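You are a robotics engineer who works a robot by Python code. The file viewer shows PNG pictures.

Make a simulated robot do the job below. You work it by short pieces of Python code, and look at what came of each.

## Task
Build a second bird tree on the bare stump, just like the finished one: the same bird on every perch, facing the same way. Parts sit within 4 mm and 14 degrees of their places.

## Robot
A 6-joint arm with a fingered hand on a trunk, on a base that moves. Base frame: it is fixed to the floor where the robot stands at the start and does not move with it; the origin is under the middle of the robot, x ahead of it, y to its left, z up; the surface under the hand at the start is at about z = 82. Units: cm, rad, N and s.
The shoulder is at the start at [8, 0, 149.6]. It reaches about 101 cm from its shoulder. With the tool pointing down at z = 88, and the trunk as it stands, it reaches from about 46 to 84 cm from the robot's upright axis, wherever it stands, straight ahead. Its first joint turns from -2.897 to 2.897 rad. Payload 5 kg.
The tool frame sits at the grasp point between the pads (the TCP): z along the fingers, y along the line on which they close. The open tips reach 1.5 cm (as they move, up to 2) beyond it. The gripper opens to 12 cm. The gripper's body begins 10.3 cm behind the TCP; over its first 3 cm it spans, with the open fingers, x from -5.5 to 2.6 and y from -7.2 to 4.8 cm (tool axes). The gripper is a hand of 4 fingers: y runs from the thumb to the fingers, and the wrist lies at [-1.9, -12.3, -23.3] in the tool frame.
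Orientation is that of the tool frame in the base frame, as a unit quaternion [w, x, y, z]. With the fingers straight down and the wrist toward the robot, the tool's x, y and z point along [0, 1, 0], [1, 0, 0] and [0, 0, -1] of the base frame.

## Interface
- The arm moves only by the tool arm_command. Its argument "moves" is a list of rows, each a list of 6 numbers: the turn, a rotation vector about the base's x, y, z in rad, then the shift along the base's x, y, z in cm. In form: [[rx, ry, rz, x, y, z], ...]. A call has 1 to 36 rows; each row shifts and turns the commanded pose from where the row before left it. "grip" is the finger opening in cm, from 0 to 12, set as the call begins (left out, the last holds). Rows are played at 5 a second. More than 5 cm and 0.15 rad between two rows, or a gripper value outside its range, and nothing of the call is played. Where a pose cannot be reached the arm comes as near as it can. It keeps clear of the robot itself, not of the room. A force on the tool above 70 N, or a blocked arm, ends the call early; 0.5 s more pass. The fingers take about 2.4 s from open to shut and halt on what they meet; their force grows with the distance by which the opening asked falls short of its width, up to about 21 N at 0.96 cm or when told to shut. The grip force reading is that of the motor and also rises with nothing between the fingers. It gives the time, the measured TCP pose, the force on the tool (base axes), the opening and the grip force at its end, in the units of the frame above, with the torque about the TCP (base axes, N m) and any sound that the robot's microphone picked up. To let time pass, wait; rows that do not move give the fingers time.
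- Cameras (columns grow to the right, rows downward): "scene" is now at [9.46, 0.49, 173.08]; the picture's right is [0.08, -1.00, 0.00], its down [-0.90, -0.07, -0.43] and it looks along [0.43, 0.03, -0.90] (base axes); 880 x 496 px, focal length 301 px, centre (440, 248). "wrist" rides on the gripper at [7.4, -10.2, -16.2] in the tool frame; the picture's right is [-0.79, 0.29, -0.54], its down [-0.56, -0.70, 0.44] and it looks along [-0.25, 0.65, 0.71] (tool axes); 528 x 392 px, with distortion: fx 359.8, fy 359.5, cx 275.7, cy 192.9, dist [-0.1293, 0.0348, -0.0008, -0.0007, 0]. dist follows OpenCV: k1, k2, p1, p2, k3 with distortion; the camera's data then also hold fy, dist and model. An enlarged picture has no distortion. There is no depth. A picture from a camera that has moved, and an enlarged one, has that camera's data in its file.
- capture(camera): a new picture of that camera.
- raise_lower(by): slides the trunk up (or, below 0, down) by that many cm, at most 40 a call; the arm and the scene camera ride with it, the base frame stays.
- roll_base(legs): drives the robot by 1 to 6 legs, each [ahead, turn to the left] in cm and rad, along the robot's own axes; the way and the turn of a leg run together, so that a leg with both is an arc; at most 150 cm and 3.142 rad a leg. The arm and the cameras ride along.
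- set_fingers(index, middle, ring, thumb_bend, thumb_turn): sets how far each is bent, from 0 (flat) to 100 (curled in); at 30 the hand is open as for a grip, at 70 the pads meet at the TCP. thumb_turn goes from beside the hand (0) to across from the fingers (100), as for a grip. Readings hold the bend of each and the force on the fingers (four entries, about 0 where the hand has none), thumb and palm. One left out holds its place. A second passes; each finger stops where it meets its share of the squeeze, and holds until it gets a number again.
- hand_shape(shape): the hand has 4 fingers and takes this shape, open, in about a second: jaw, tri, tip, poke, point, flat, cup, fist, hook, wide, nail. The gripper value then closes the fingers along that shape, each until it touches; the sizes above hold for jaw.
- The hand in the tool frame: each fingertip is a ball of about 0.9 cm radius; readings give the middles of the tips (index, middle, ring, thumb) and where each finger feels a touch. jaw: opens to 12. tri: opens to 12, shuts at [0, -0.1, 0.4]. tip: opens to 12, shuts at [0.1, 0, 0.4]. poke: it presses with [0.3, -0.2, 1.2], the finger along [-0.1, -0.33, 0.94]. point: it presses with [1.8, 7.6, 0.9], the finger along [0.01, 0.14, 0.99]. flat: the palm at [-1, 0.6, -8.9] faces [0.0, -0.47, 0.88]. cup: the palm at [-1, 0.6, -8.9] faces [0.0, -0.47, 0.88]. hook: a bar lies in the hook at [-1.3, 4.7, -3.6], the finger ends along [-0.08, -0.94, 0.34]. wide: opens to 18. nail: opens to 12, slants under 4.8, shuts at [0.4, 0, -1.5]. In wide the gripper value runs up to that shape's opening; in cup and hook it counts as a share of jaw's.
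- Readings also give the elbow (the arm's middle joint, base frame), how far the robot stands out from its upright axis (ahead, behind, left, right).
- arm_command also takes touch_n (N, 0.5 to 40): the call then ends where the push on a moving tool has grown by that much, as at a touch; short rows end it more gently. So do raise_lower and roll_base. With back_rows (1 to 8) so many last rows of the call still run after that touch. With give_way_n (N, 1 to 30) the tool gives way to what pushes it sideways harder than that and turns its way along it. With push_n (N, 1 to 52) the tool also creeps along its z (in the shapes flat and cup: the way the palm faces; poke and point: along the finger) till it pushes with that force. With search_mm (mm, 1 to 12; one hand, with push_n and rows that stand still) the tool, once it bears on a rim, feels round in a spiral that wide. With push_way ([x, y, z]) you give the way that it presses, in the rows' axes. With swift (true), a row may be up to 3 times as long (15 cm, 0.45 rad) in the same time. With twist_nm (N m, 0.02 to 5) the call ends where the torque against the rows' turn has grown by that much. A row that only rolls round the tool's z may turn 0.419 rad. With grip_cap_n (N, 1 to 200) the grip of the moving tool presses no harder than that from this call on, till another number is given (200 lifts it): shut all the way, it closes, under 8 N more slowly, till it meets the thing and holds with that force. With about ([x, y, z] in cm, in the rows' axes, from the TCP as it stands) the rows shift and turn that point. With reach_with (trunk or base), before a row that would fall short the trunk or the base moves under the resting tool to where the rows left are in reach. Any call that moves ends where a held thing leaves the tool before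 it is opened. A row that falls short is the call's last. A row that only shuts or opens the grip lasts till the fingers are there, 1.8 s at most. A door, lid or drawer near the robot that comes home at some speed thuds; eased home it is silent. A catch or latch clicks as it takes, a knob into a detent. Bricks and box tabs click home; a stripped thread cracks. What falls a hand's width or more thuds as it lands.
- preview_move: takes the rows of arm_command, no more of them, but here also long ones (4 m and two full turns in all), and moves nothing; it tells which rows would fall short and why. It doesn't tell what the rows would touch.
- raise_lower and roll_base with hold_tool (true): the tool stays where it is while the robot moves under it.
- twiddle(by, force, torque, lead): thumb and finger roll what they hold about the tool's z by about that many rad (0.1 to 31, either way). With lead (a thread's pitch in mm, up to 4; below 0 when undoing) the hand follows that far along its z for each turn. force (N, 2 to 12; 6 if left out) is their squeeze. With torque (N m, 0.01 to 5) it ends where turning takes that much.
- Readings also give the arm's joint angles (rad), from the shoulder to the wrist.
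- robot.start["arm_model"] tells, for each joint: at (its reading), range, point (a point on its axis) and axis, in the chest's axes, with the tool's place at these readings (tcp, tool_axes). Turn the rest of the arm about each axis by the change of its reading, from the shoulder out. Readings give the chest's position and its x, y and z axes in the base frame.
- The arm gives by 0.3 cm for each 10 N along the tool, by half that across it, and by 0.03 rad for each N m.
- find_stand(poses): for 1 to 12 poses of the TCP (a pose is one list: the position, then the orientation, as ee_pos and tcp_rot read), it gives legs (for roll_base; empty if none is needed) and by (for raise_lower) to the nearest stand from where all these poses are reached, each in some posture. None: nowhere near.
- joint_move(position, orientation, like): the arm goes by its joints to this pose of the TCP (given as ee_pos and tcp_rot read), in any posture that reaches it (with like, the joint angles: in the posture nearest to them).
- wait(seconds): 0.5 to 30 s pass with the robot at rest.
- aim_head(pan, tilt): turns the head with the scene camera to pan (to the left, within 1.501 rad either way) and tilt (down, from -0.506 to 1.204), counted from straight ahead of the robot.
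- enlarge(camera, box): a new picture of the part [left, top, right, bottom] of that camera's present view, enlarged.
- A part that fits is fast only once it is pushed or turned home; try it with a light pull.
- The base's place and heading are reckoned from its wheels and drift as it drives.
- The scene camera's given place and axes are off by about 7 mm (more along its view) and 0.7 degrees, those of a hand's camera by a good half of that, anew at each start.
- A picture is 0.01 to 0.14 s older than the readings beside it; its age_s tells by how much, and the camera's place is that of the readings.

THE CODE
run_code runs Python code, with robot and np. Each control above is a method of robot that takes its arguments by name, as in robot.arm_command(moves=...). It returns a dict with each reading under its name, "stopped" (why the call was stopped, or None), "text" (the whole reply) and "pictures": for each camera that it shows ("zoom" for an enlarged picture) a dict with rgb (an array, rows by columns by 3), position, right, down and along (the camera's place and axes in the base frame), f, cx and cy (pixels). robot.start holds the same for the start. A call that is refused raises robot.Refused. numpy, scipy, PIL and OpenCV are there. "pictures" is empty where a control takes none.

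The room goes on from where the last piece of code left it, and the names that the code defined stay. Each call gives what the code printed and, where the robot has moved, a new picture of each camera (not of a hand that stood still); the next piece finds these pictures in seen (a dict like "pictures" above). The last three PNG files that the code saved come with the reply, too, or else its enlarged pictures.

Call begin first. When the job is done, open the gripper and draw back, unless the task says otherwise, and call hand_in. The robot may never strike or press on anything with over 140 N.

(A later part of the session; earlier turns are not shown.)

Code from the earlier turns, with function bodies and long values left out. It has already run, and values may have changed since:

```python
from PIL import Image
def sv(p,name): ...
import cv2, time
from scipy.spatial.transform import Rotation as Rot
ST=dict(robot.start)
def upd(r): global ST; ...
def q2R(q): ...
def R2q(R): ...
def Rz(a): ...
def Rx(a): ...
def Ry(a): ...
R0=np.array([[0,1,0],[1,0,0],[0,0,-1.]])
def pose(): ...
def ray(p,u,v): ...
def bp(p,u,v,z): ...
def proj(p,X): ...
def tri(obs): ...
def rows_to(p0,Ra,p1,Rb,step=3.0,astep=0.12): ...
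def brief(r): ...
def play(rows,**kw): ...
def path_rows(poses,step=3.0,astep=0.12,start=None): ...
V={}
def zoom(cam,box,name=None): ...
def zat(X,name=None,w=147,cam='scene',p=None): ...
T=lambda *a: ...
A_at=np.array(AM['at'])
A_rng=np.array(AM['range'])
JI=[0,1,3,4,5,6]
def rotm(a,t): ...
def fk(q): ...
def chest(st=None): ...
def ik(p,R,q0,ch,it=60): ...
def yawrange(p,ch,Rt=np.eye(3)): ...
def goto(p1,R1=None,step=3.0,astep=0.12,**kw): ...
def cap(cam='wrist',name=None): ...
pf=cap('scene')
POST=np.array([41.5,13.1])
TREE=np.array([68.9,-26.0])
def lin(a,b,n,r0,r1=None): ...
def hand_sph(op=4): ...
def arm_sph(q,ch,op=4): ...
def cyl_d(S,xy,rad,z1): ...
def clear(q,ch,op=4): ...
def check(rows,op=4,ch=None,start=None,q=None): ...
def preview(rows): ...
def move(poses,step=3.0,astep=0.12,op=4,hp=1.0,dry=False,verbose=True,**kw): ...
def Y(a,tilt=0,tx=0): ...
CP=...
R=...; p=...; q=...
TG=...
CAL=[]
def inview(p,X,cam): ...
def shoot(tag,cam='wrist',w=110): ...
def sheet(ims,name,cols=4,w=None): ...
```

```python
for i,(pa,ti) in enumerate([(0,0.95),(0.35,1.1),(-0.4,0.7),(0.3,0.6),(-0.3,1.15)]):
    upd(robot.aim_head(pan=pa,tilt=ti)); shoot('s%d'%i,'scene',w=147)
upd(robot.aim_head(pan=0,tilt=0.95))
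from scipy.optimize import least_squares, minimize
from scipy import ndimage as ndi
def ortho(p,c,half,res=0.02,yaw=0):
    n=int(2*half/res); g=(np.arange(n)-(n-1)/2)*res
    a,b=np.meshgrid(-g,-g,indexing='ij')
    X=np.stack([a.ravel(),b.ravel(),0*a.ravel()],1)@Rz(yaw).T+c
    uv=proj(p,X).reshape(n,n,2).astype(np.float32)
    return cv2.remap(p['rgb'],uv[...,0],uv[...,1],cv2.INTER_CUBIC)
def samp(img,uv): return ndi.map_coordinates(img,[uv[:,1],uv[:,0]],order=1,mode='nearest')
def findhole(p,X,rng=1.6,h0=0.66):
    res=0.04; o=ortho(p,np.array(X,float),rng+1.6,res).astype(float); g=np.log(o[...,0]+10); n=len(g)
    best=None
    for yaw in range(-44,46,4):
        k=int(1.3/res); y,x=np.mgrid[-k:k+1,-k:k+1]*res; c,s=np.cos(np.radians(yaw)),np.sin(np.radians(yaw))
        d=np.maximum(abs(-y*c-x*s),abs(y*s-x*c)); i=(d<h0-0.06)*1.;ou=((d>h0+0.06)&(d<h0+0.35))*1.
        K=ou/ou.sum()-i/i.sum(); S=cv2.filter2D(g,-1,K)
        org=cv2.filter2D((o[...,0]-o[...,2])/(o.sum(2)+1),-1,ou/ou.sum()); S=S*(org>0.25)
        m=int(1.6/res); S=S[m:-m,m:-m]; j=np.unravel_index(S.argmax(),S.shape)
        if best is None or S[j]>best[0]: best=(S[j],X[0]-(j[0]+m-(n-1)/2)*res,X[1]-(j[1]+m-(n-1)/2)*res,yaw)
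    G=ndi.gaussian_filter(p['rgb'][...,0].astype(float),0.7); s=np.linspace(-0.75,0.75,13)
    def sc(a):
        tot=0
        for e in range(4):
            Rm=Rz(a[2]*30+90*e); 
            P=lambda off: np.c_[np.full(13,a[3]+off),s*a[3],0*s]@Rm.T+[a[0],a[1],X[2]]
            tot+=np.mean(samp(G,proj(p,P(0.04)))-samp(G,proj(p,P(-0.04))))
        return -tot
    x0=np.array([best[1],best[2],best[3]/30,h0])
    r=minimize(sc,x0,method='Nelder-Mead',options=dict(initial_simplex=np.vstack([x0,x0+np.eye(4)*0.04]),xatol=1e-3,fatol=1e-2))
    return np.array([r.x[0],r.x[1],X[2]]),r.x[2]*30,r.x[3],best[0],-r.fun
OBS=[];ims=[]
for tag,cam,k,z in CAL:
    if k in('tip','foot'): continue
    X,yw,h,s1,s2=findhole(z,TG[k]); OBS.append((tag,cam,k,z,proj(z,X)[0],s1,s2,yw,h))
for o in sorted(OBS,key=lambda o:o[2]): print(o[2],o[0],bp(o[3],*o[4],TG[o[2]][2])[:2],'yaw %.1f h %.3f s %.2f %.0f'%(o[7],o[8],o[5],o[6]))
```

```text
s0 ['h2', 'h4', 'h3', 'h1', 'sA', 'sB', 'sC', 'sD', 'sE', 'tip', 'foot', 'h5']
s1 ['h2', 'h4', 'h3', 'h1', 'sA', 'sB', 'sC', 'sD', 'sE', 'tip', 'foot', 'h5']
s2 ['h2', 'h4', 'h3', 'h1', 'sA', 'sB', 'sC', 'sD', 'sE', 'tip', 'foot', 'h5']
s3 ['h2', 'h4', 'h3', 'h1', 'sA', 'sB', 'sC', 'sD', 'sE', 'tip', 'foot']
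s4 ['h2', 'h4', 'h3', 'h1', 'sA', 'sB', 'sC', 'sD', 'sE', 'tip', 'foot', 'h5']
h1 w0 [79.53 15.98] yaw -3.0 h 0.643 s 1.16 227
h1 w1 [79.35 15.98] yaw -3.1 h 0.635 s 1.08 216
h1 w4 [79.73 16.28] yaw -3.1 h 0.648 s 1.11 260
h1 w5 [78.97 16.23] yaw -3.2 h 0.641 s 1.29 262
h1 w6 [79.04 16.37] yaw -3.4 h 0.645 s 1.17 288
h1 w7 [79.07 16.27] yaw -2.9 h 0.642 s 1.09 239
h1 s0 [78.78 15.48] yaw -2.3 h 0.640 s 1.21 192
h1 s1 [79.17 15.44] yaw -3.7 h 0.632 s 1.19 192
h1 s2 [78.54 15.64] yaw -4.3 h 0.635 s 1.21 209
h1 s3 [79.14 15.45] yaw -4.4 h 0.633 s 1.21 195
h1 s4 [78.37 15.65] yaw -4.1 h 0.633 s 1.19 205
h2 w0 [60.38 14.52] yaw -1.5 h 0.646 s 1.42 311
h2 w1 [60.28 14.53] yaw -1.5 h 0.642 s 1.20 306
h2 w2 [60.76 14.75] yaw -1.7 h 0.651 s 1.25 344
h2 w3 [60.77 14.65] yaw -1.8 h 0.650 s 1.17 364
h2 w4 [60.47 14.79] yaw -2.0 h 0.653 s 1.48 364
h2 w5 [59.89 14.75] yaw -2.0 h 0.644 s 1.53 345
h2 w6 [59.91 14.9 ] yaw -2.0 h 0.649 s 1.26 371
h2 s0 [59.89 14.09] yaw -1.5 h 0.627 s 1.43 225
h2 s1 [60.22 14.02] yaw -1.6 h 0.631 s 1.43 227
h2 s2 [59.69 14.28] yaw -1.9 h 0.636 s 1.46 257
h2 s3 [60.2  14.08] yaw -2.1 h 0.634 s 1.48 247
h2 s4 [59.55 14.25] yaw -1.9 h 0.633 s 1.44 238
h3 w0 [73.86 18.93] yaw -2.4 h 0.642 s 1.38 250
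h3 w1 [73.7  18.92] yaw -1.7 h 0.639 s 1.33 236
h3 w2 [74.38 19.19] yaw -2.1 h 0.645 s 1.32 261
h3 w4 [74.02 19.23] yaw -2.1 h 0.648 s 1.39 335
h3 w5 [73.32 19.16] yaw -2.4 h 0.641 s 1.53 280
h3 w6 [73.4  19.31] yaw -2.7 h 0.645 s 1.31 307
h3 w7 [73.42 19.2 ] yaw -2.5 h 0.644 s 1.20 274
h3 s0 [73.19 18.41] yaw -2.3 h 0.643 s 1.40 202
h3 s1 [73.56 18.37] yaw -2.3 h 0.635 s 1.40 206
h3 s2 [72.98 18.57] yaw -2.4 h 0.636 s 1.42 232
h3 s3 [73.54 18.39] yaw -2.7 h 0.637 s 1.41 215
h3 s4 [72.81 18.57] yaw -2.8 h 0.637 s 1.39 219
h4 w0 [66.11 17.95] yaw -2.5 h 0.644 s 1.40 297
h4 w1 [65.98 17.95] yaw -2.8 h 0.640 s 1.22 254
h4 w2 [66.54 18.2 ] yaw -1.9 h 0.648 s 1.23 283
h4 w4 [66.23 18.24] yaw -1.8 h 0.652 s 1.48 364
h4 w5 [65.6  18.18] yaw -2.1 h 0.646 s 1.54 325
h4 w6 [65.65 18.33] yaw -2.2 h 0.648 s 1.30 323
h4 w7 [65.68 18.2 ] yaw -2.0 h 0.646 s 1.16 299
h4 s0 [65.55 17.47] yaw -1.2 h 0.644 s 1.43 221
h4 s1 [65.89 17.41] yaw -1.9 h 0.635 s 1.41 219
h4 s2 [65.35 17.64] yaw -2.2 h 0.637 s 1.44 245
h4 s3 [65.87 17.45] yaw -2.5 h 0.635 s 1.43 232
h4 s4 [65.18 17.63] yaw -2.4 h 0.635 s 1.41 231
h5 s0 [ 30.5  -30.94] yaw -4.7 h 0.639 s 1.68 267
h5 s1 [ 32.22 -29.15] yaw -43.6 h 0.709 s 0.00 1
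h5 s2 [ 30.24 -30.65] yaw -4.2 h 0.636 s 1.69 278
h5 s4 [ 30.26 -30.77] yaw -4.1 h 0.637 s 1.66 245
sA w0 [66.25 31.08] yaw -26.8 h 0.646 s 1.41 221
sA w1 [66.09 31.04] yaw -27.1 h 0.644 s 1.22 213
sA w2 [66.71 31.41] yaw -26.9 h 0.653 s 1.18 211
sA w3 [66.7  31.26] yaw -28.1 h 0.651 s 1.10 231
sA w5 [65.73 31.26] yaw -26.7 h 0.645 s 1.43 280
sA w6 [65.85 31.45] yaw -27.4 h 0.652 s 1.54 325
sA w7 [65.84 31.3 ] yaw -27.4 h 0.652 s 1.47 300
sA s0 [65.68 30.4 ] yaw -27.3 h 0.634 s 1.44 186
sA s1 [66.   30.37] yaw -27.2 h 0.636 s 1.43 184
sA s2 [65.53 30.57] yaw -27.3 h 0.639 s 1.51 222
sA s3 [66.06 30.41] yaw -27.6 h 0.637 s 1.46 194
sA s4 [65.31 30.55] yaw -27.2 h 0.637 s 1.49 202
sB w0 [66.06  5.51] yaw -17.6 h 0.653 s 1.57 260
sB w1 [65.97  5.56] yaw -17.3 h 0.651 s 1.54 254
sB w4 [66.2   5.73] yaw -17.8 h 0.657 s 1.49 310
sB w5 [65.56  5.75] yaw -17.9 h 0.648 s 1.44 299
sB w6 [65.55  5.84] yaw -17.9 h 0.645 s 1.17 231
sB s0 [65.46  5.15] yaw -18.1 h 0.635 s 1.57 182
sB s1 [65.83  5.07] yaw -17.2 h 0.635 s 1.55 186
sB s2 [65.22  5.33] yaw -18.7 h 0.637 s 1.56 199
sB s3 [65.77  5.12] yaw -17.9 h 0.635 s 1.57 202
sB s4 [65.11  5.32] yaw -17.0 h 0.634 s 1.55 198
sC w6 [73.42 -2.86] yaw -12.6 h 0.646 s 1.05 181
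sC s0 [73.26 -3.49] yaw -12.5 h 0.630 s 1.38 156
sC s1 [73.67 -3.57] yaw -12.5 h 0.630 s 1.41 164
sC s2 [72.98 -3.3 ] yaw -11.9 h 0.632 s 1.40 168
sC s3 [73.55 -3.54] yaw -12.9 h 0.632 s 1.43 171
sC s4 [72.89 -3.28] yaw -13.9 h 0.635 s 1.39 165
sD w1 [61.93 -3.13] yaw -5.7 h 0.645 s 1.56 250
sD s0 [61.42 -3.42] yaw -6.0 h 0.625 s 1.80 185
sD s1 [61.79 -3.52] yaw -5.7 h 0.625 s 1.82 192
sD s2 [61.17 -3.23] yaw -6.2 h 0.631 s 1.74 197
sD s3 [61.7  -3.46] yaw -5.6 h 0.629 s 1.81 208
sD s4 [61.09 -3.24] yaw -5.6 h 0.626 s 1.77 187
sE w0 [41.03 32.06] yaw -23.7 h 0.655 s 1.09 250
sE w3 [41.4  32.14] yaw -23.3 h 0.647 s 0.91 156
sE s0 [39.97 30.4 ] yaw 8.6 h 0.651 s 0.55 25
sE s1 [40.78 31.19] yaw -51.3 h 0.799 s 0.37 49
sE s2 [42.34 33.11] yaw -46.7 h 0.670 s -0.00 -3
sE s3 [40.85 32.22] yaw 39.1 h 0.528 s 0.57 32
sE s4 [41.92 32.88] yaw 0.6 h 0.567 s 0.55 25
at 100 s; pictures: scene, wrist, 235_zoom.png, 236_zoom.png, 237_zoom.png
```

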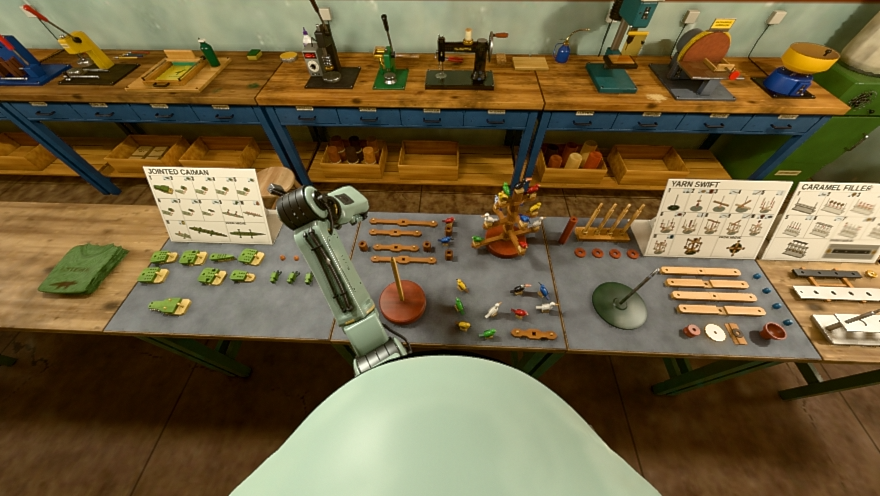

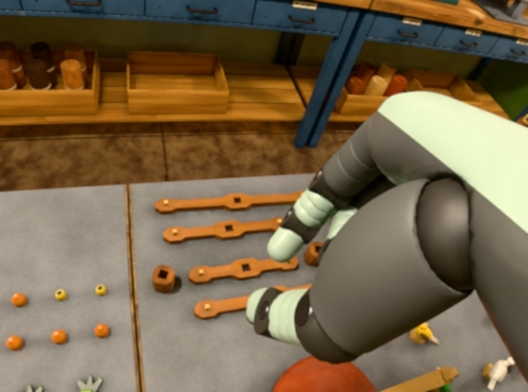

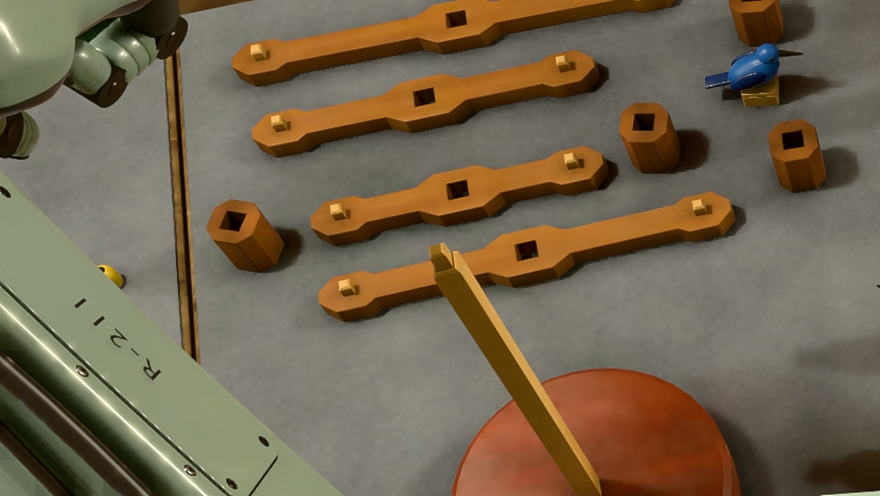

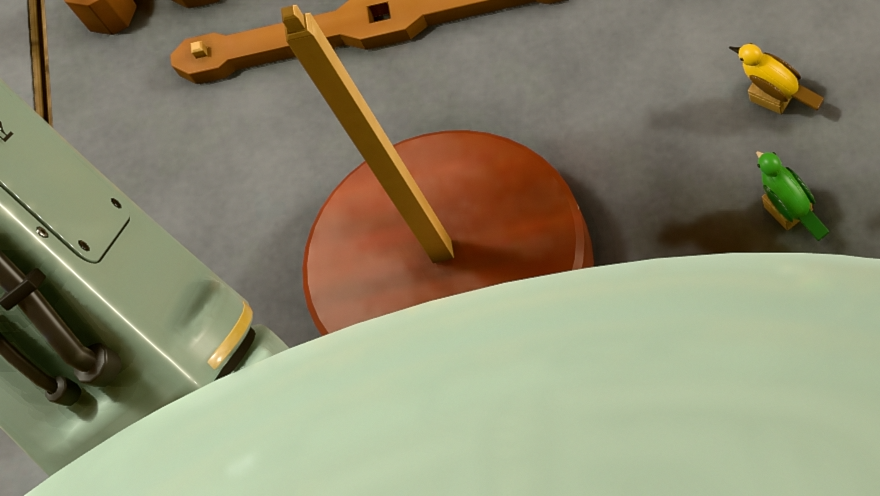

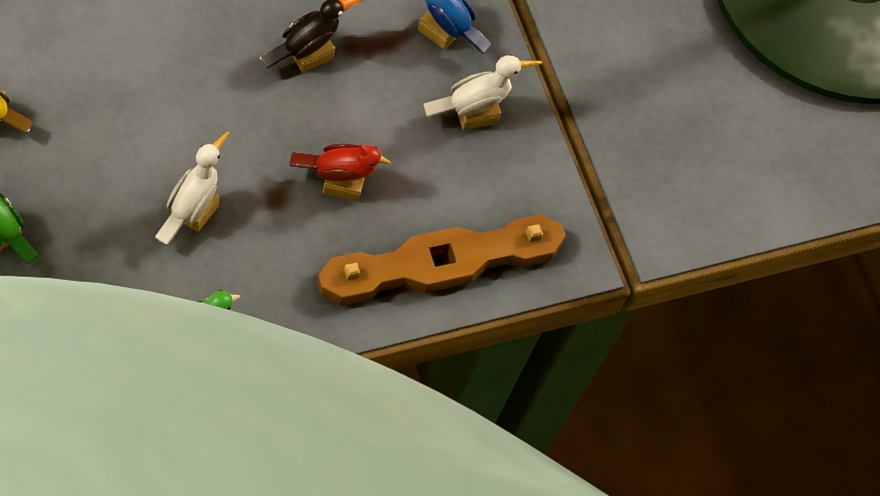

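```python
COR={'wrist':np.zeros(6),'scene':np.zeros(6)}
def fix(p,cam,c=None):
    c=COR[cam] if c is None else c
    M=np.stack([p['right'],p['down'],p['along']],1); q=dict(p)
    q['position']=np.array(p['position'])+M@c[:3]; M=M@Rot.from_rotvec(np.radians(c[3:])).as_matrix()
    q['right'],q['down'],q['along']=M.T; q['cam']=cam; return q
GO=[o for o in OBS if o[5]>0.85]; keys=sorted({o[2] for o in GO})
def unpack(x):
    P={k:np.r_[x[14+2*i:16+2*i],x[12] if k[0]=='h' else x[13]] for i,k in enumerate(keys)}
    return {'wrist':x[:6],'scene':x[6:12]},P
def res(x,pr=True):
    C,P=unpack(x);out=[]
    for tag,cam,k,z,uv,*_ in GO:
        p=fix(z,cam,C[cam]); d=np.linalg.norm(P[k]-p['position']); out+=list((proj(p,P[k])[0]-uv)/p['f']*d)
    if pr: out+=list(x[:6]*0.05/0.3)+list(x[6:12]*0.05/0.5)
    return np.array(out)
x0=np.r_[np.zeros(12),83.2,85.4,np.concatenate([TG[k][:2] for k in keys])]
s=least_squares(res,x0); C,P=unpack(s.x); print(C,P,sep='\n'); e=res(s.x,False).reshape(-1,2); print('rms',e.std())
for t in sorted({o[0] for o in GO}): 
    m=[i for i,o in enumerate(GO) if o[0]==t]; print(t,e[m].mean(0).round(3),e[m].std(0).round(3))
print(np.sqrt(np.diag(np.linalg.inv(s.jac.T@s.jac)))[:14]*0.05)
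sv(V['w0'],'x.png')
```

```text
{'wrist': array([-0.45, -0.05,  0.48,  0.37,  0.29,  0.14]), 'scene': array([-0.16, -0.09, -0.1 ,  0.23, -0.31,  0.06])}
{'h1': array([79.47, 16.4 , 83.35]), 'h2': array([60.44, 14.95, 83.35]), 'h3': array([73.86, 19.33, 83.35]), 'h4': array([66.15, 18.35, 83.35]), 'h5': array([ 30.95, -30.18,  83.35]), 'sA': array([66.31, 31.36, 85.52]), 'sB': array([66.04,  6.  , 85.52]), 'sC': array([73.89, -2.65, 85.52]), 'sD': array([61.97, -2.63, 85.52]), 'sE': array([41.24, 32.3 , 85.52])}
rms 0.05477251185112642
s0 [0.   0.01] [0.01 0.01]
s1 [-0.03  0.03] [0.01 0.01]
s2 [ 0.02 -0.03] [0.01 0.01]
s3 [0.04 0.03] [0.01 0.01]
s4 [-0.03 -0.03] [0.01 0.02]
w0 [0.01 0.04] [0.01 0.03]
w1 [ 0.04 -0.14] [0.02 0.02]
w2 [-0.1   0.06] [0.03 0.03]
w3 [ 0.05 -0.06] [0.04 0.03]
w4 [-0.03  0.08] [0.01 0.02]
w5 [ 0.07 -0.01] [0.01 0.01]
w6 [ 0.01 -0.01] [0.02 0.01]
w7 [-0.12  0.1 ] [0.01 0.  ]
[0.06 0.06 0.04 0.06 0.06 0.04 0.1  0.11 0.03 0.05 0.05 0.01 0.05 0.05]
at 100 s; pictures: x.png
```

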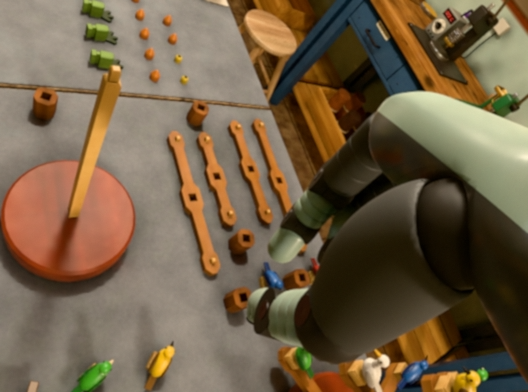

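```python
COR={k:v.copy() for k,v in C.items()}; PW={k:v.copy() for k,v in P.items()}
def getc(tag,k): 
    c=[c for c in CAL if c[0]==tag and c[2]==k][0]; return fix(c[3],c[1])
def grid(o,res,step=0.5):
    o=o.copy();n=len(o);c=(n-1)/2
    for i in range(-40,41):
        t=int(round(c+i*step/res))
        if 0<=t<n:
            L=10 if i%2==0 else 5
            o[t,:L]=255;o[:L,t]=255;o[t,-L:]=255;o[-L:,t]=255
    return o
a=grid(ortho(getc('w4','h2'),PW['h2'],4,0.0125,-1.8),0.0125)
b=grid(ortho(getc('w4','h4'),PW['h4']+Rz(-2)@[0,-7.2,0],4,0.0125,-2),0.0125)
c=grid(ortho(getc('w4','sB'),PW['sB'],4,0.0125,-17.7),0.0125)
sheet([a,b],'s1',2); sheet([c,ortho(getc('w6','sA'),PW['sA'],4,0.0125,-27.2)],'s2',2)
sheet([getc('w0','tip')['rgb'],getc('w0','foot')['rgb'],getc('w3','foot')['rgb'],getc('w1','foot')['rgb']],'s3',2)
```

```text
at 100 s; pictures: s1.png, s2.png, s3.png
```

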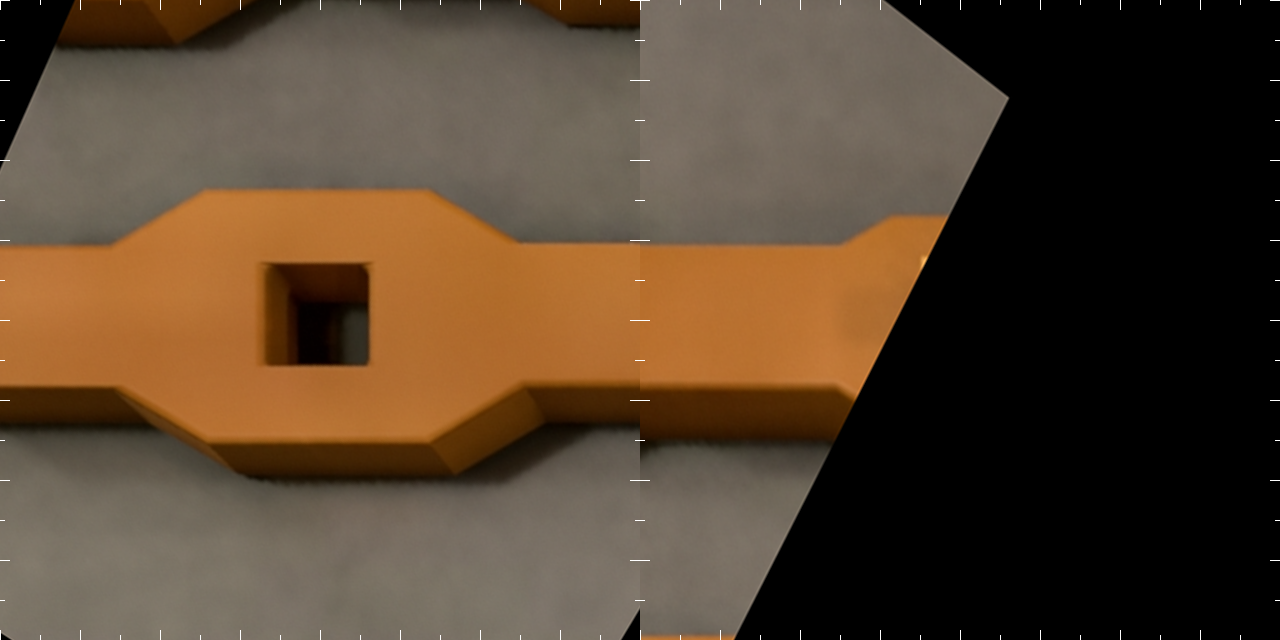

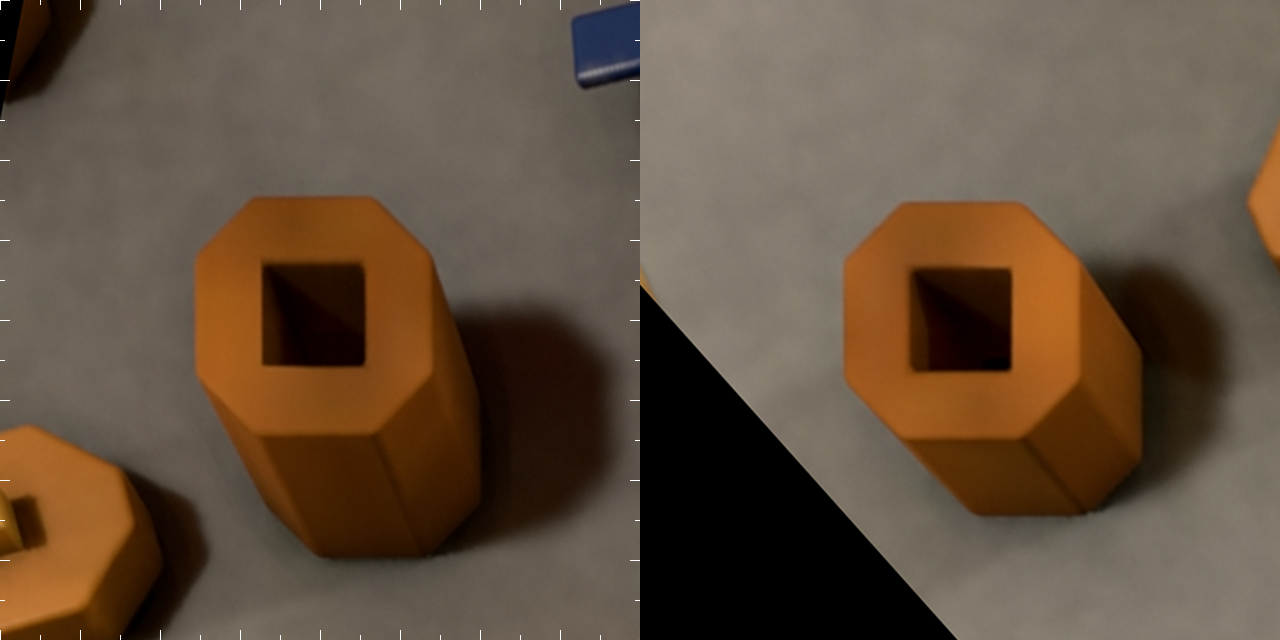

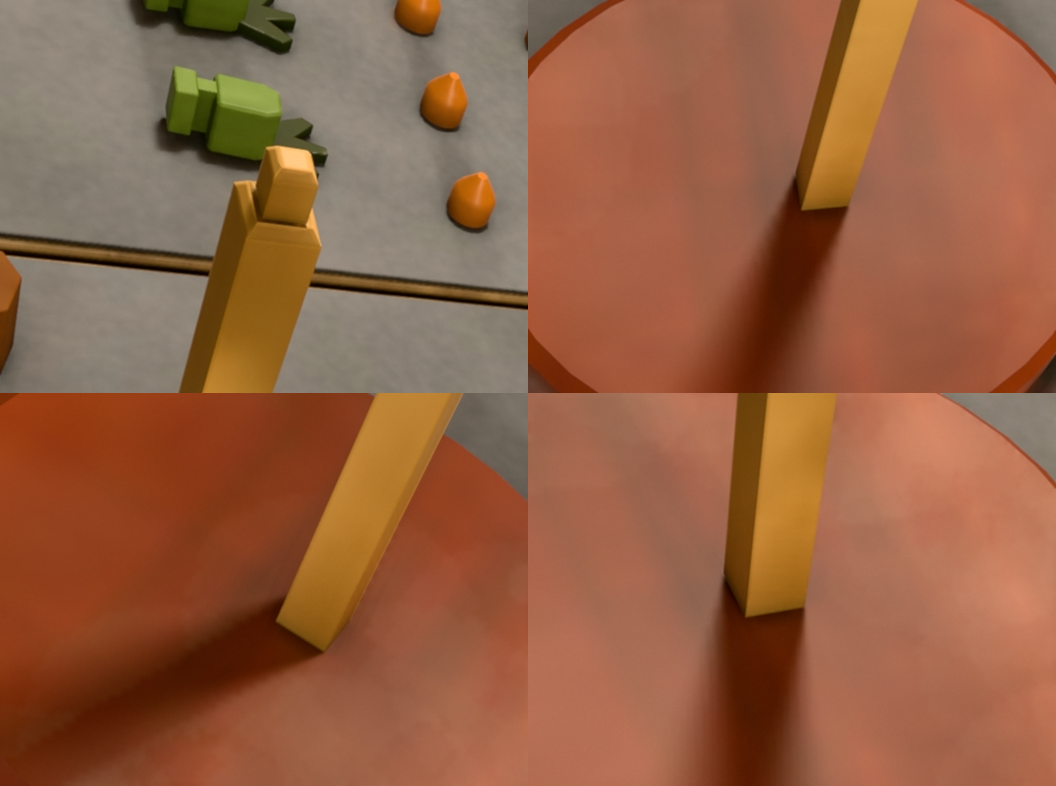

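```python
for t,uvs in [('w0',[(274,210),(319,207),(269,181)]),('w3',[(277,229),(325,258)]),('w1',[(218,223),(276,215),(196,184)])]:
    print(t,[bp(getc(t,'foot'),*uv,86.0)[:2] for uv in uvs])
print(tri([(getc('w0','foot'),274,210),(getc('w3','foot'),277,229),(getc('w1','foot'),218,223)]))
print(tri([(getc('w0','tip'),290,159),(fix(V['E_stump'],'scene'),407,114)]))
a=grid(ortho(getc('w2','sA'),PW['h4']+Rz(-2)@[0,7.2,0],3,0.01,-2),0.01)
b=grid(ortho(getc('s0','h5'),PW['h5']+Rz(-4.3)@[0,5.0,0],3,0.01,-4.3),0.01)
sheet([a,b],'s1',2)
pb=fix(V['D_bird'],'scene')
for uvs in [[(578,421),(687,411)],[(108,275),(210,312),(237,250)]]:
    Q=[bp(pb,*uv,82) for uv in uvs]; print(Q,[np.linalg.norm(Q[i+1]-Q[i]) for i in range(len(Q)-1)])
def height(p,X,u,v):
    zs=np.arange(-1,8,0.01); uv=proj(p,np.array(X)+np.outer(zs,[0,0,1])); return zs[np.argmin(np.linalg.norm(uv-[u,v],axis=1))]
Q=bp(pb,578,421,82);print(height(pb,Q,579,365),height(pb,Q,579,380))
Q=bp(pb,210,312,82);print(height(pb,Q,213,260))
p5=fix(V['D_bar5'],'scene'); Q=bp(p5,541,342,82); print(height(p5,Q,550,291)); Q=bp(p5,702,249,83.25);Q2=bp(p5,738,251,83.25); print(np.linalg.norm(Q-Q2),height(p5,Q,709,223),height(p5,Q,710,214))
```

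```text
w0 [array([41.42, 13.03]), array([42.53, 12.95]), array([41.44, 13.93])]
w3 [array([41.56, 12.69]), array([42.7 , 12.68])]
w1 [array([41.3 , 12.78]), array([42.44, 12.69]), array([41.3 , 13.83])]
(array([41.5 , 13.23, 85.34]), [0.064, 0.03, 0.06])
(array([ 41.9 ,  13.67, 111.63]), [0.039, 0.039])
[array([ 29.48, -14.32,  82.  ]), array([ 29.71, -16.47,  82.  ])] [np.float64(2.165235549460069)]
[array([32.84, -5.9 , 82.  ]), array([31.93, -7.82, 82.  ]), array([33.49, -8.68, 82.  ])] [np.float64(2.126787504656631), np.float64(1.7797881673344462)]
1.2900000000000018 0.9400000000000017
1.260000000000002
1.2500000000000018
0.6971229524013044 0.6500000000000015 0.8600000000000017
at 100 s; pictures: s1.png
```

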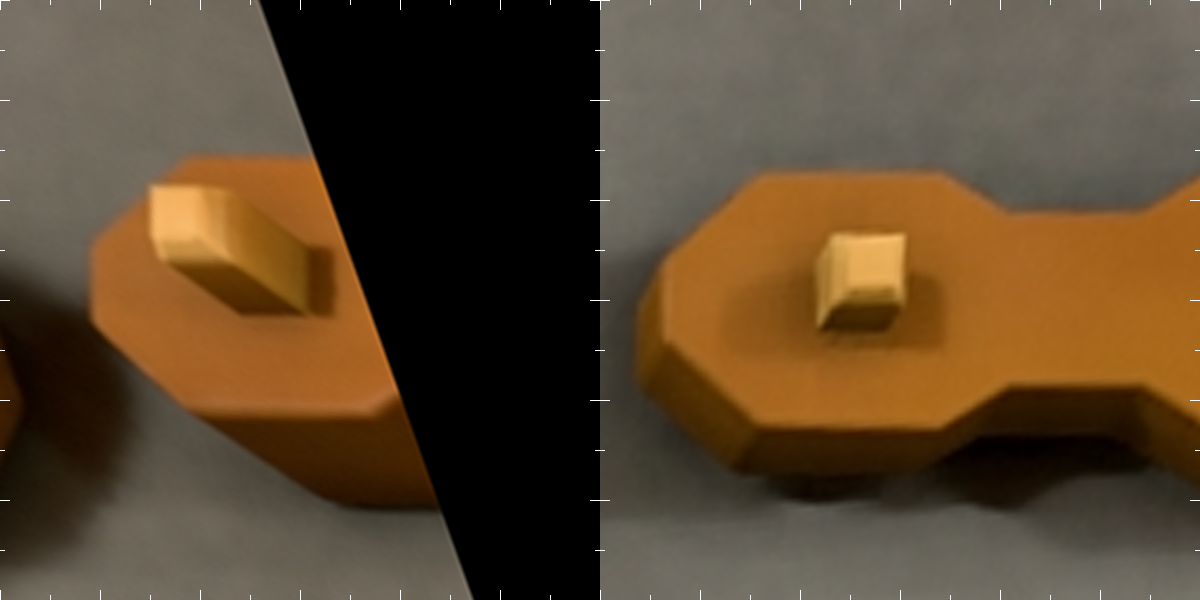

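```python
from scipy.spatial import ConvexHull
def ring(P,z): return np.c_[np.array(P,float),np.full(len(P),z)]
def sq(hx,hy=None,cx=0,cy=0):
    hy=hy or hx; return [(cx+hx,cy+hy),(cx-hx,cy+hy),(cx-hx,cy-hy),(cx+hx,cy-hy)]
def loop(P): return [(P[i],P[(i+1)%len(P)]) for i in range(len(P))]
def prism(P,z0,z1,P1=None,bot=True,top=True):
    a,b=ring(P,z0),ring(P if P1 is None else P1,z1)
    return (loop(a) if bot else [])+(loop(b) if top else [])+list(zip(a,b)),np.vstack([a,b])
class Model:
    def __init__(s,edges,solids,ds=0.12):
        P=[];D=[]
        for a,b in edges:
            L=np.linalg.norm(b-a); d=ds if L<4 else ds*2.5; n=max(1,int((L-0.1)/d))
            for t in (np.arange(n)+0.5)/n: P.append(a+(b-a)*(0.05/L+t*(1-0.1/L)));D.append((b-a)/L)
        s.P=np.array(P);s.D=np.array(D);s.H=[np.unique(ConvexHull(v).equations.round(5),axis=0) for v in solids]; s.edges=edges; s.solids=solids
def blocked(H,P,o,eps=0.012):
    d=o-P; m=np.zeros(len(P),bool)
    for E in H:
        num=-(P@E[:,:3].T+E[:,3]+eps); den=d@E[:,:3].T; den=np.where(abs(den)<1e-9,1e-9,den); t=num/den
        t0=np.where(den<0,t,-np.inf).max(1); t1=np.where(den>0,t,np.inf).min(1)
        m|=(np.maximum(t0,0)<np.minimum(t1,1))
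    return m
def peg(cy,z0,h=0.86):
    e1,s1=prism(sq(0.35,cy=cy),z0,z0+h-0.2,top=False); e2,s2=prism(sq(0.35,cy=cy),z0+h-0.2,z0+h,sq(0.26,cy=cy),bot=False)
    return e1+e2[:4],[s1,s2]
TB=1.28;HS=3.55
def barmodel(r,t=TB):
    half=[(1.58,1.4),(0.89,2.55),(0.89,r-1.55),(1.29,r-0.9),(1.29,r+0.9),(0.38,r+1.85)]
    side=[(x,-y) for x,y in half[::-1]]+half; out=side+[(-x,y) for x,y in side[::-1]]
    E,_=prism(out,0,t); E+=loop(ring(sq(0.65),t))
    cv=lambda pts: prism([(sx*x,y) for x,y in pts for sx in(1,-1)],0,t)[1]
    S=[cv([(1.58,1.4),(0.89,2.55),(1.58,-1.4),(0.89,-2.55)]),cv([(0.89,r),(0.89,-r)])]
    for sg in(1,-1):
        S.append(cv([(x,sg*y) for x,y in half[2:]])); e,s_=peg(sg*r,t);E+=e;S+=s_
    return Model(E,S)
def spmodel(h=HS):
    o=[(1.49,0.75),(0.75,1.49),(-0.75,1.49),(-1.49,0.75),(-1.49,-0.75),(-0.75,-1.49),(0.75,-1.49),(1.49,-0.75)]
    E,S=prism(o,0,h); return Model(E+loop(ring(sq(0.65),h)),[S])
def postmodel(L=25.2,w=0.57,hp=0.9,z0=0):
    e,s1=prism(sq(w),z0,L-0.25,top=False,bot=z0==0); e2,s2=prism(sq(w),L-0.25,L,sq(w-0.12),bot=False); e3,s3=peg(0,L,hp)
    return Model(e+e2[:4]+e3,[s1,s2]+s3)
def mkT(p,yaw=0,R=None):
    T=np.eye(4);T[:3,:3]=Rz(yaw) if R is None else R;T[:3,3]=p;return T
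def app(T,P): return P@T[:3,:3].T+T[:3,3]
def vis(M,T,p,occ=()):
    o=np.array(p['position']); m=~blocked(M.H,M.P,app(np.linalg.inv(T),o))
    X=app(T,M.P)
    for M2,T2 in occ:
        Ti=np.linalg.inv(T2); m&=~blocked(M2.H,app(Ti,X),app(Ti,o))
    m&=((X-o)@p['along']>3)
    return m
def dT(T,x):
    T2=T.copy();T2[:3,:3]=Rot.from_rotvec(x[3:]).as_matrix()@T[:3,:3];T2[:3,3]+=x[:3];return T2
def prep(p):
    if '_g' not in p:
        f=p['rgb'].astype(np.float32); p['_g']=[ndi.gaussian_filter(np.sqrt(f[...,i]+4)*16,0.8) for i in range(3)]
        hsv=cv2.cvtColor(p['rgb'],cv2.COLOR_RGB2HSV); p['_w']=((hsv[...,0]>=7)&(hsv[...,0]<=24)&(hsv[...,1]>110)&(hsv[...,2]>25)).astype(np.float32)
    return p
def matches(M,T,p,rng,occ=(),thr=2.0):
    prep(p); m=vis(M,T,p,occ); P=M.P[m];D=M.D[m];X=app(T,P)
    if len(P)==0: return None
    uv=proj(p,X); tg=proj(p,X+0.05*D@T[:3,:3].T)-uv; tg/=np.linalg.norm(tg,axis=1)[:,None]+1e-9; n=np.c_[-tg[:,1],tg[:,0]]
    H,W=p['rgb'].shape[:2]; sc=p['f']/np.mean((X-p['position'])@p['along']); k=max(2,int(np.ceil(rng*sc)))
    ok=(uv[:,0]>3)&(uv[:,0]<W-4)&(uv[:,1]>3)&(uv[:,1]<H-4); P,uv,n,tg=P[ok],uv[ok],n[ok],tg[ok]
    if len(P)==0: return None
    s=np.arange(-k-1,k+1.1,0.5); Q=uv[:,None]+s[None,:,None]*n[:,None]; g=0
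    for ch in p['_g']:
        v=sum(samp(ch,(Q+a*tg[:,None]).reshape(-1,2)) for a in(-1.5,0,1.5)).reshape(len(P),-1)/3; g=g+(v[:,2:]-v[:,:-2])**2
    g=np.sqrt(g/3); s=s[1:-1]; Q=Q[:,1:-1]
    wd=np.maximum(samp(p['_w'],(Q+2.5*n[:,None]).reshape(-1,2)),samp(p['_w'],(Q-2.5*n[:,None]).reshape(-1,2))).reshape(len(P),-1)
    pk=np.zeros_like(g,bool);pk[:,1:-1]=(g[:,1:-1]>=g[:,2:])&(g[:,1:-1]>g[:,:-2])
    score=np.sqrt(g)*pk*(wd>0.5)*(g>thr)*np.exp(-0.5*(s/(0.8*k))**2); j=score.argmax(1); i=np.arange(len(P)); ok=score[i,j]>0; j=np.clip(j,1,len(s)-2)
    a,b,c=g[i,j-1],g[i,j],g[i,j+1]; off=s[j]+0.5*np.clip(0.5*(a-c)/(a-2*b+c-1e-9),-1,1)
    return P[ok],(uv+off[:,None]*n)[ok],n[ok],sc,np.minimum(1,b[ok]/8),len(P)
def fit(M,T,pics,sig=(1,1,1,10,10,10),rngs=(0.35,0.25,0.18,0.12,0.08,0.06),occ=(),T0=None):
    T0=T.copy() if T0 is None else T0; sig=np.array(sig,float)*[1,1,1,np.pi/180,np.pi/180,np.pi/180]+1e-6; info=None
    for rng in rngs:
        ms=[(p,matches(M,T,p,rng,occ)) for p in pics]; ms=[(p,m) for p,m in ms if m is not None and len(m[0])]
        if not ms: return T,None
        for it in range(4):
            f=lambda x: np.concatenate([np.sum((proj(p,app(dT(T,x),m[0]))-m[1])*m[2],1)/m[3] for p,m in ms])
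            r0=f(np.zeros(6)); J=np.stack([(f(np.eye(6)[i]*1e-4)-r0)/1e-4 for i in range(6)],1)
            w=np.concatenate([m[4] for p,m in ms])/(1+(r0/(rng*0.35))**2)/0.06**2
            d0=np.r_[T[:3,3]-T0[:3,3],Rot.from_matrix(T[:3,:3]@T0[:3,:3].T).as_rotvec()]
            A=J.T@(w[:,None]*J)+np.diag(1/sig**2); T=dT(T,-np.linalg.solve(A,J.T@(w*r0)+d0/sig**2))
        info=dict(inl=round(float((abs(r0)<0.035).sum()/sum(m[5] for p,m in ms)),2),n=int((abs(r0)<0.035).sum()),med=round(float(np.median(abs(r0))),3))
    return T,info
def overlay(p,items,col=(0,255,255),scale=1):
    im=cv2.resize(p['rgb'],None,fx=scale,fy=scale,interpolation=cv2.INTER_CUBIC) if scale!=1 else p['rgb'].copy()
    for i,(M,T) in enumerate(items):
        m=vis(M,T,p,[it for j,it in enumerate(items) if j!=i])
        if m.any():
            for u,v in (proj(p,app(T,M.P[m]))+0.5)*scale-0.5:
                if abs(u)<5000 and abs(v)<5000: cv2.circle(im,(int(round(u*8)),int(round(v*8))),6,[(0,255,255),(0,255,0),(255,0,255),(255,255,255)][i%4],-1,cv2.LINE_AA,3)
    return im
def desc(T):
    R=T[:3,:3]; yaw=np.degrees(np.arctan2(R[1,0]-R[0,1],R[0,0]+R[1,1])); return 'p %s yaw %.1f lean %s'%(T[:3,3].round(2),yaw,np.degrees(R[:2,2]).round(1))
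RB={1:12.65,2:10.85,3:9.05,4:7.25,5:5.45}; BM={k:barmodel(r) for k,r in RB.items()}; SM=spmodel(); PM=postmodel()
for k,yw in[(1,-3.1),(2,-1.8),(3,-2.3),(4,-2.1),(5,-4.3)]:
    for tag in(['s0','s2'] if k==5 else ['w4','w6','s0']):
        p=getc(tag,'h%d'%k); T,inf=fit(BM[k],mkT(PW['h%d'%k]-[0,0,TB],yw),[p],sig=(1,1,0.01,0.01,0.01,10)); print(k,tag,desc(T),inf)
pics=[getc(t,k) for t in('s0','s1','s2','s3') for k in('tip','foot')]+[getc('w0','tip'),getc('w0','foot')]
for L in(25.0,25.2,25.4):
    T,inf=fit(postmodel(L),mkT([41.95,13.7,85.4],-3),pics,sig=(1,1,1,0.01,0.01,10)); print(L,desc(T),inf)
T,inf=fit(PM,mkT([41.95,13.7,85.4],-3),pics,sig=(1,1,1,0.01,0.01,10))
sheet([overlay(getc('w0','tip'),[(PM,T)]),overlay(getc('w0','foot'),[(PM,T)])],'s1',2)
Image.fromarray(overlay(getc('s0','tip'),[(PM,T)])).save('s2.png')
p=getc('s0','h4');Image.fromarray(overlay(p,[(BM[k],fit(BM[k],mkT(PW['h%d'%k]-[0,0,TB],-2),[p],sig=(1,1,0.01,0.01,0.01,10))[0]) for k in(1,2,3,4)]+[(SM,mkT(PW['sB']-[0,0,HS],-17.7))])).save('s3.png')
```

```text
1 w4 p [79.55 16.5  82.07] yaw -3.2 lean [-0.  0.] {'inl': 0.81, 'n': 228, 'med': 0.009}
1 w6 p [79.43 16.4  82.07] yaw -3.4 lean [0. 0.] {'inl': 0.92, 'n': 305, 'med': 0.007}
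1 s0 p [79.42 16.41 82.07] yaw -3.5 lean [ 0. -0.] {'inl': 0.76, 'n': 536, 'med': 0.014}
2 w4 p [60.5  14.98 82.07] yaw -1.7 lean [-0. -0.] {'inl': 0.97, 'n': 252, 'med': 0.008}
2 w6 p [60.44 14.98 82.07] yaw -1.8 lean [0. 0.] {'inl': 0.86, 'n': 271, 'med': 0.008}
2 s0 p [60.42 14.95 82.07] yaw -1.8 lean [ 0. -0.] {'inl': 0.7, 'n': 473, 'med': 0.02}
3 w4 p [73.89 19.4  82.07] yaw -2.2 lean [-0. -0.] {'inl': 0.8, 'n': 221, 'med': 0.01}
3 w6 p [73.81 19.33 82.07] yaw -2.4 lean [0. 0.] {'inl': 0.84, 'n': 328, 'med': 0.012}
3 s0 p [73.81 19.34 82.07] yaw -2.4 lean [ 0. -0.] {'inl': 0.74, 'n': 471, 'med': 0.016}
4 w4 p [66.19 18.4  82.07] yaw -2.1 lean [ 0. -0.] {'inl': 0.84, 'n': 312, 'med': 0.009}
4 w6 p [66.12 18.37 82.07] yaw -2.2 lean [0. 0.] {'inl': 0.75, 'n': 413, 'med': 0.013}
4 s0 p [66.11 18.37 82.07] yaw -2.2 lean [ 0. -0.] {'inl': 0.76, 'n': 523, 'med': 0.017}
5 s0 p [ 30.95 -30.19  82.07] yaw -4.4 lean [0. 0.] {'inl': 0.74, 'n': 442, 'med': 0.02}
5 s2 p [ 30.93 -30.15  82.07] yaw -4.3 lean [0. 0.] {'inl': 0.71, 'n': 427, 'med': 0.022}
25.0 p [42.03 13.75 85.67] yaw -4.2 lean [-0.  0.] {'inl': 0.7, 'n': 1690, 'med': 0.02}
25.2 p [42.02 13.75 85.48] yaw -4.2 lean [-0.  0.] {'inl': 0.69, 'n': 1658, 'med': 0.02}
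25.4 p [42.02 13.75 85.27] yaw -4.2 lean [-0.  0.] {'inl': 0.69, 'n': 1657, 'med': 0.021}
at 100 s; pictures: s1.png, s2.png, s3.png
```

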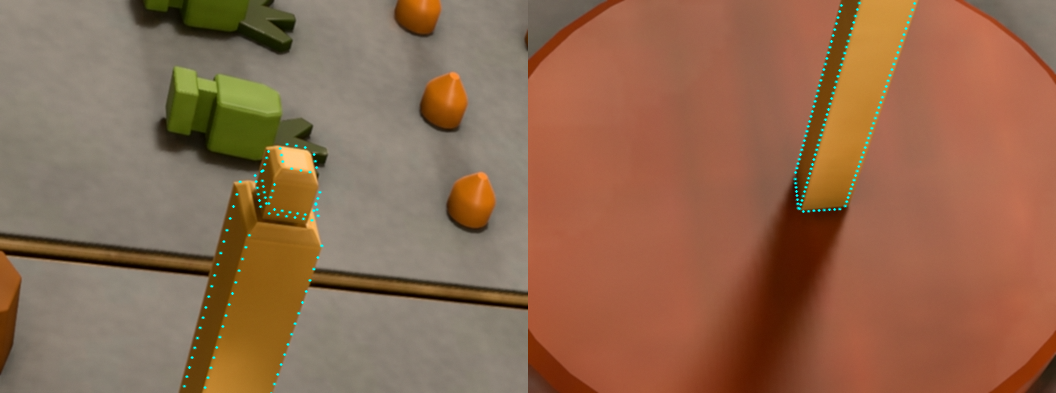

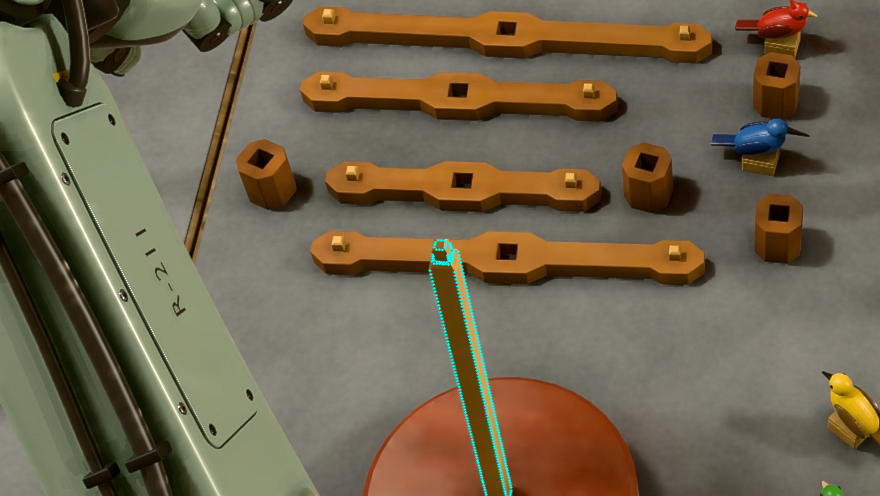

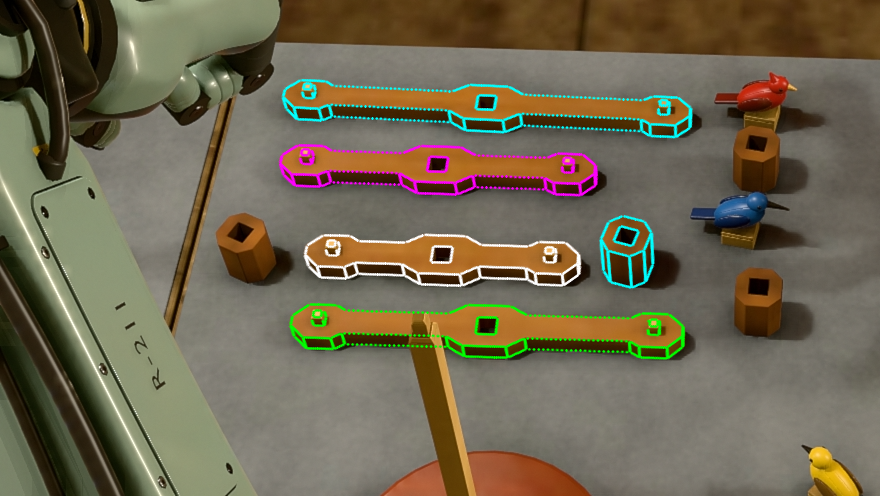

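```python
TB=1.38;HS=3.6;ZT=81.96
BM={k:barmodel(r,TB) for k,r in RB.items()}; SM=spmodel(HS)
TPOST=T.copy(); POST=TPOST[:2,3].copy(); PYAW=-4.2
def feas(p,R,xb,zc,yb=0):
    ch=(np.array([xb,yb,zc]),np.eye(3)); best=None
    q,e=ik(p,R0,A_at,ch)
    for s in np.linspace(0.2,1,5):
        q,e=ik(p,Rot.from_rotvec(s*Rot.from_matrix(R@R0.T).as_rotvec()).as_matrix()@R0,q,ch)
    mg=np.min(np.minimum(q-A_rng[:,0],A_rng[:,1]-q)[JI]); c=clear(q,ch)
    return ('%.2f j2 %.2f j6 %.2f ap %.0f hp %.1f tr %.0f'%(mg,q[1],q[5],c['arm_post'],c['hand_post'],c['tree'])) if e<2e-3 else 'no'
for xb,zc in[(-14.8,155.4),(-8,155.4),(-2,155.4),(-2,148),(-2,140),(-8,140)]:
    print('base',xb,zc)
    print('  b1',feas([79.45,16.4,83.3],Y(-3,30),xb,zc),'| b3',feas([73.8,19.3,83.3],Y(-3,30),xb,zc),'| b2',feas([60.4,15,83.3],Y(-3,30),xb,zc))
    for yw in(-4,-94,86): print('  post',yw,[feas([42,13.75,z],Y(yw,30),xb,zc) for z in(114,87)])
```

```text
base -14.8 155.4
  b1 no | b3 no | b2 no
  post -4 ['0.39 j2 0.07 j6 -1.50 ap 22 hp 2.4 tr 29', '1.09 j2 -0.03 j6 -0.76 ap 12 hp 1.3 tr 22']
  post -94 ['no', '0.44 j2 0.22 j6 -1.52 ap 12 hp 1.3 tr 29']
  post 86 ['no', 'no']
base -8 155.4
  b1 no | b3 no | b2 0.83 j2 0.34 j6 -0.57 ap 5 hp 4.3 tr 15
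  post -4 ['0.21 j2 -0.09 j6 -1.52 ap 22 hp 2.4 tr 29', '0.93 j2 -0.20 j6 -0.75 ap 12 hp 1.3 tr 22']
  post -94 ['no', '0.38 j2 0.08 j6 -1.63 ap 12 hp 1.3 tr 29']
  post 86 ['no', '0.37 j2 0.55 j6 -1.63 ap 7 hp 1.3 tr 11']
base -2 155.4
  b1 no | b3 no | b2 1.10 j2 0.15 j6 -0.63 ap 5 hp 4.3 tr 15
  post -4 ['0.08 j2 -0.24 j6 -1.50 ap 22 hp 2.4 tr 29', '0.81 j2 -0.34 j6 -0.72 ap 12 hp 1.3 tr 22']
  post -94 ['no', '0.29 j2 -0.03 j6 -1.71 ap 12 hp 1.3 tr 29']
  post 86 ['no', '0.26 j2 0.32 j6 -1.75 ap 7 hp 1.3 tr 11']
base -2 148
  b1 no | b3 0.79 j2 0.51 j6 -0.63 ap 3 hp 14.9 tr 13 | b2 1.13 j2 0.09 j6 -0.84 ap 5 hp 4.3 tr 15
  post -4 ['no', '0.58 j2 -0.37 j6 -0.90 ap 12 hp 1.3 tr 22']
  post -94 ['no', '0.14 j2 -0.06 j6 -1.87 ap 12 hp 1.3 tr 29']
  post 86 ['no', '0.07 j2 0.27 j6 -1.93 ap 7 hp 1.3 tr 11']
base -2 140
  b1 0.82 j2 0.63 j6 -0.79 ap 5 hp 21.2 tr 10 | b3 1.12 j2 0.45 j6 -0.89 ap 3 hp 14.9 tr 13 | b2 0.89 j2 0.09 j6 -1.05 ap 5 hp 4.3 tr 15
  post -4 ['no', '0.35 j2 -0.36 j6 -1.12 ap 12 hp 1.3 tr 22']
  post -94 ['no', 'no']
  post 86 ['no', 'no']
base -8 140
  b1 no | b3 0.77 j2 0.65 j6 -0.75 ap 2 hp 14.9 tr 13 | b2 1.00 j2 0.24 j6 -1.01 ap 5 hp 4.3 tr 15
  post -4 ['no', '0.47 j2 -0.21 j6 -1.16 ap 12 hp 1.3 tr 22']
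  post -94 ['no', '0.07 j2 0.06 j6 -1.94 ap 12 hp 1.3 tr 29']
  post 86 ['no', 'no']
at 100 s; pictures: none, as the robot has not moved
```

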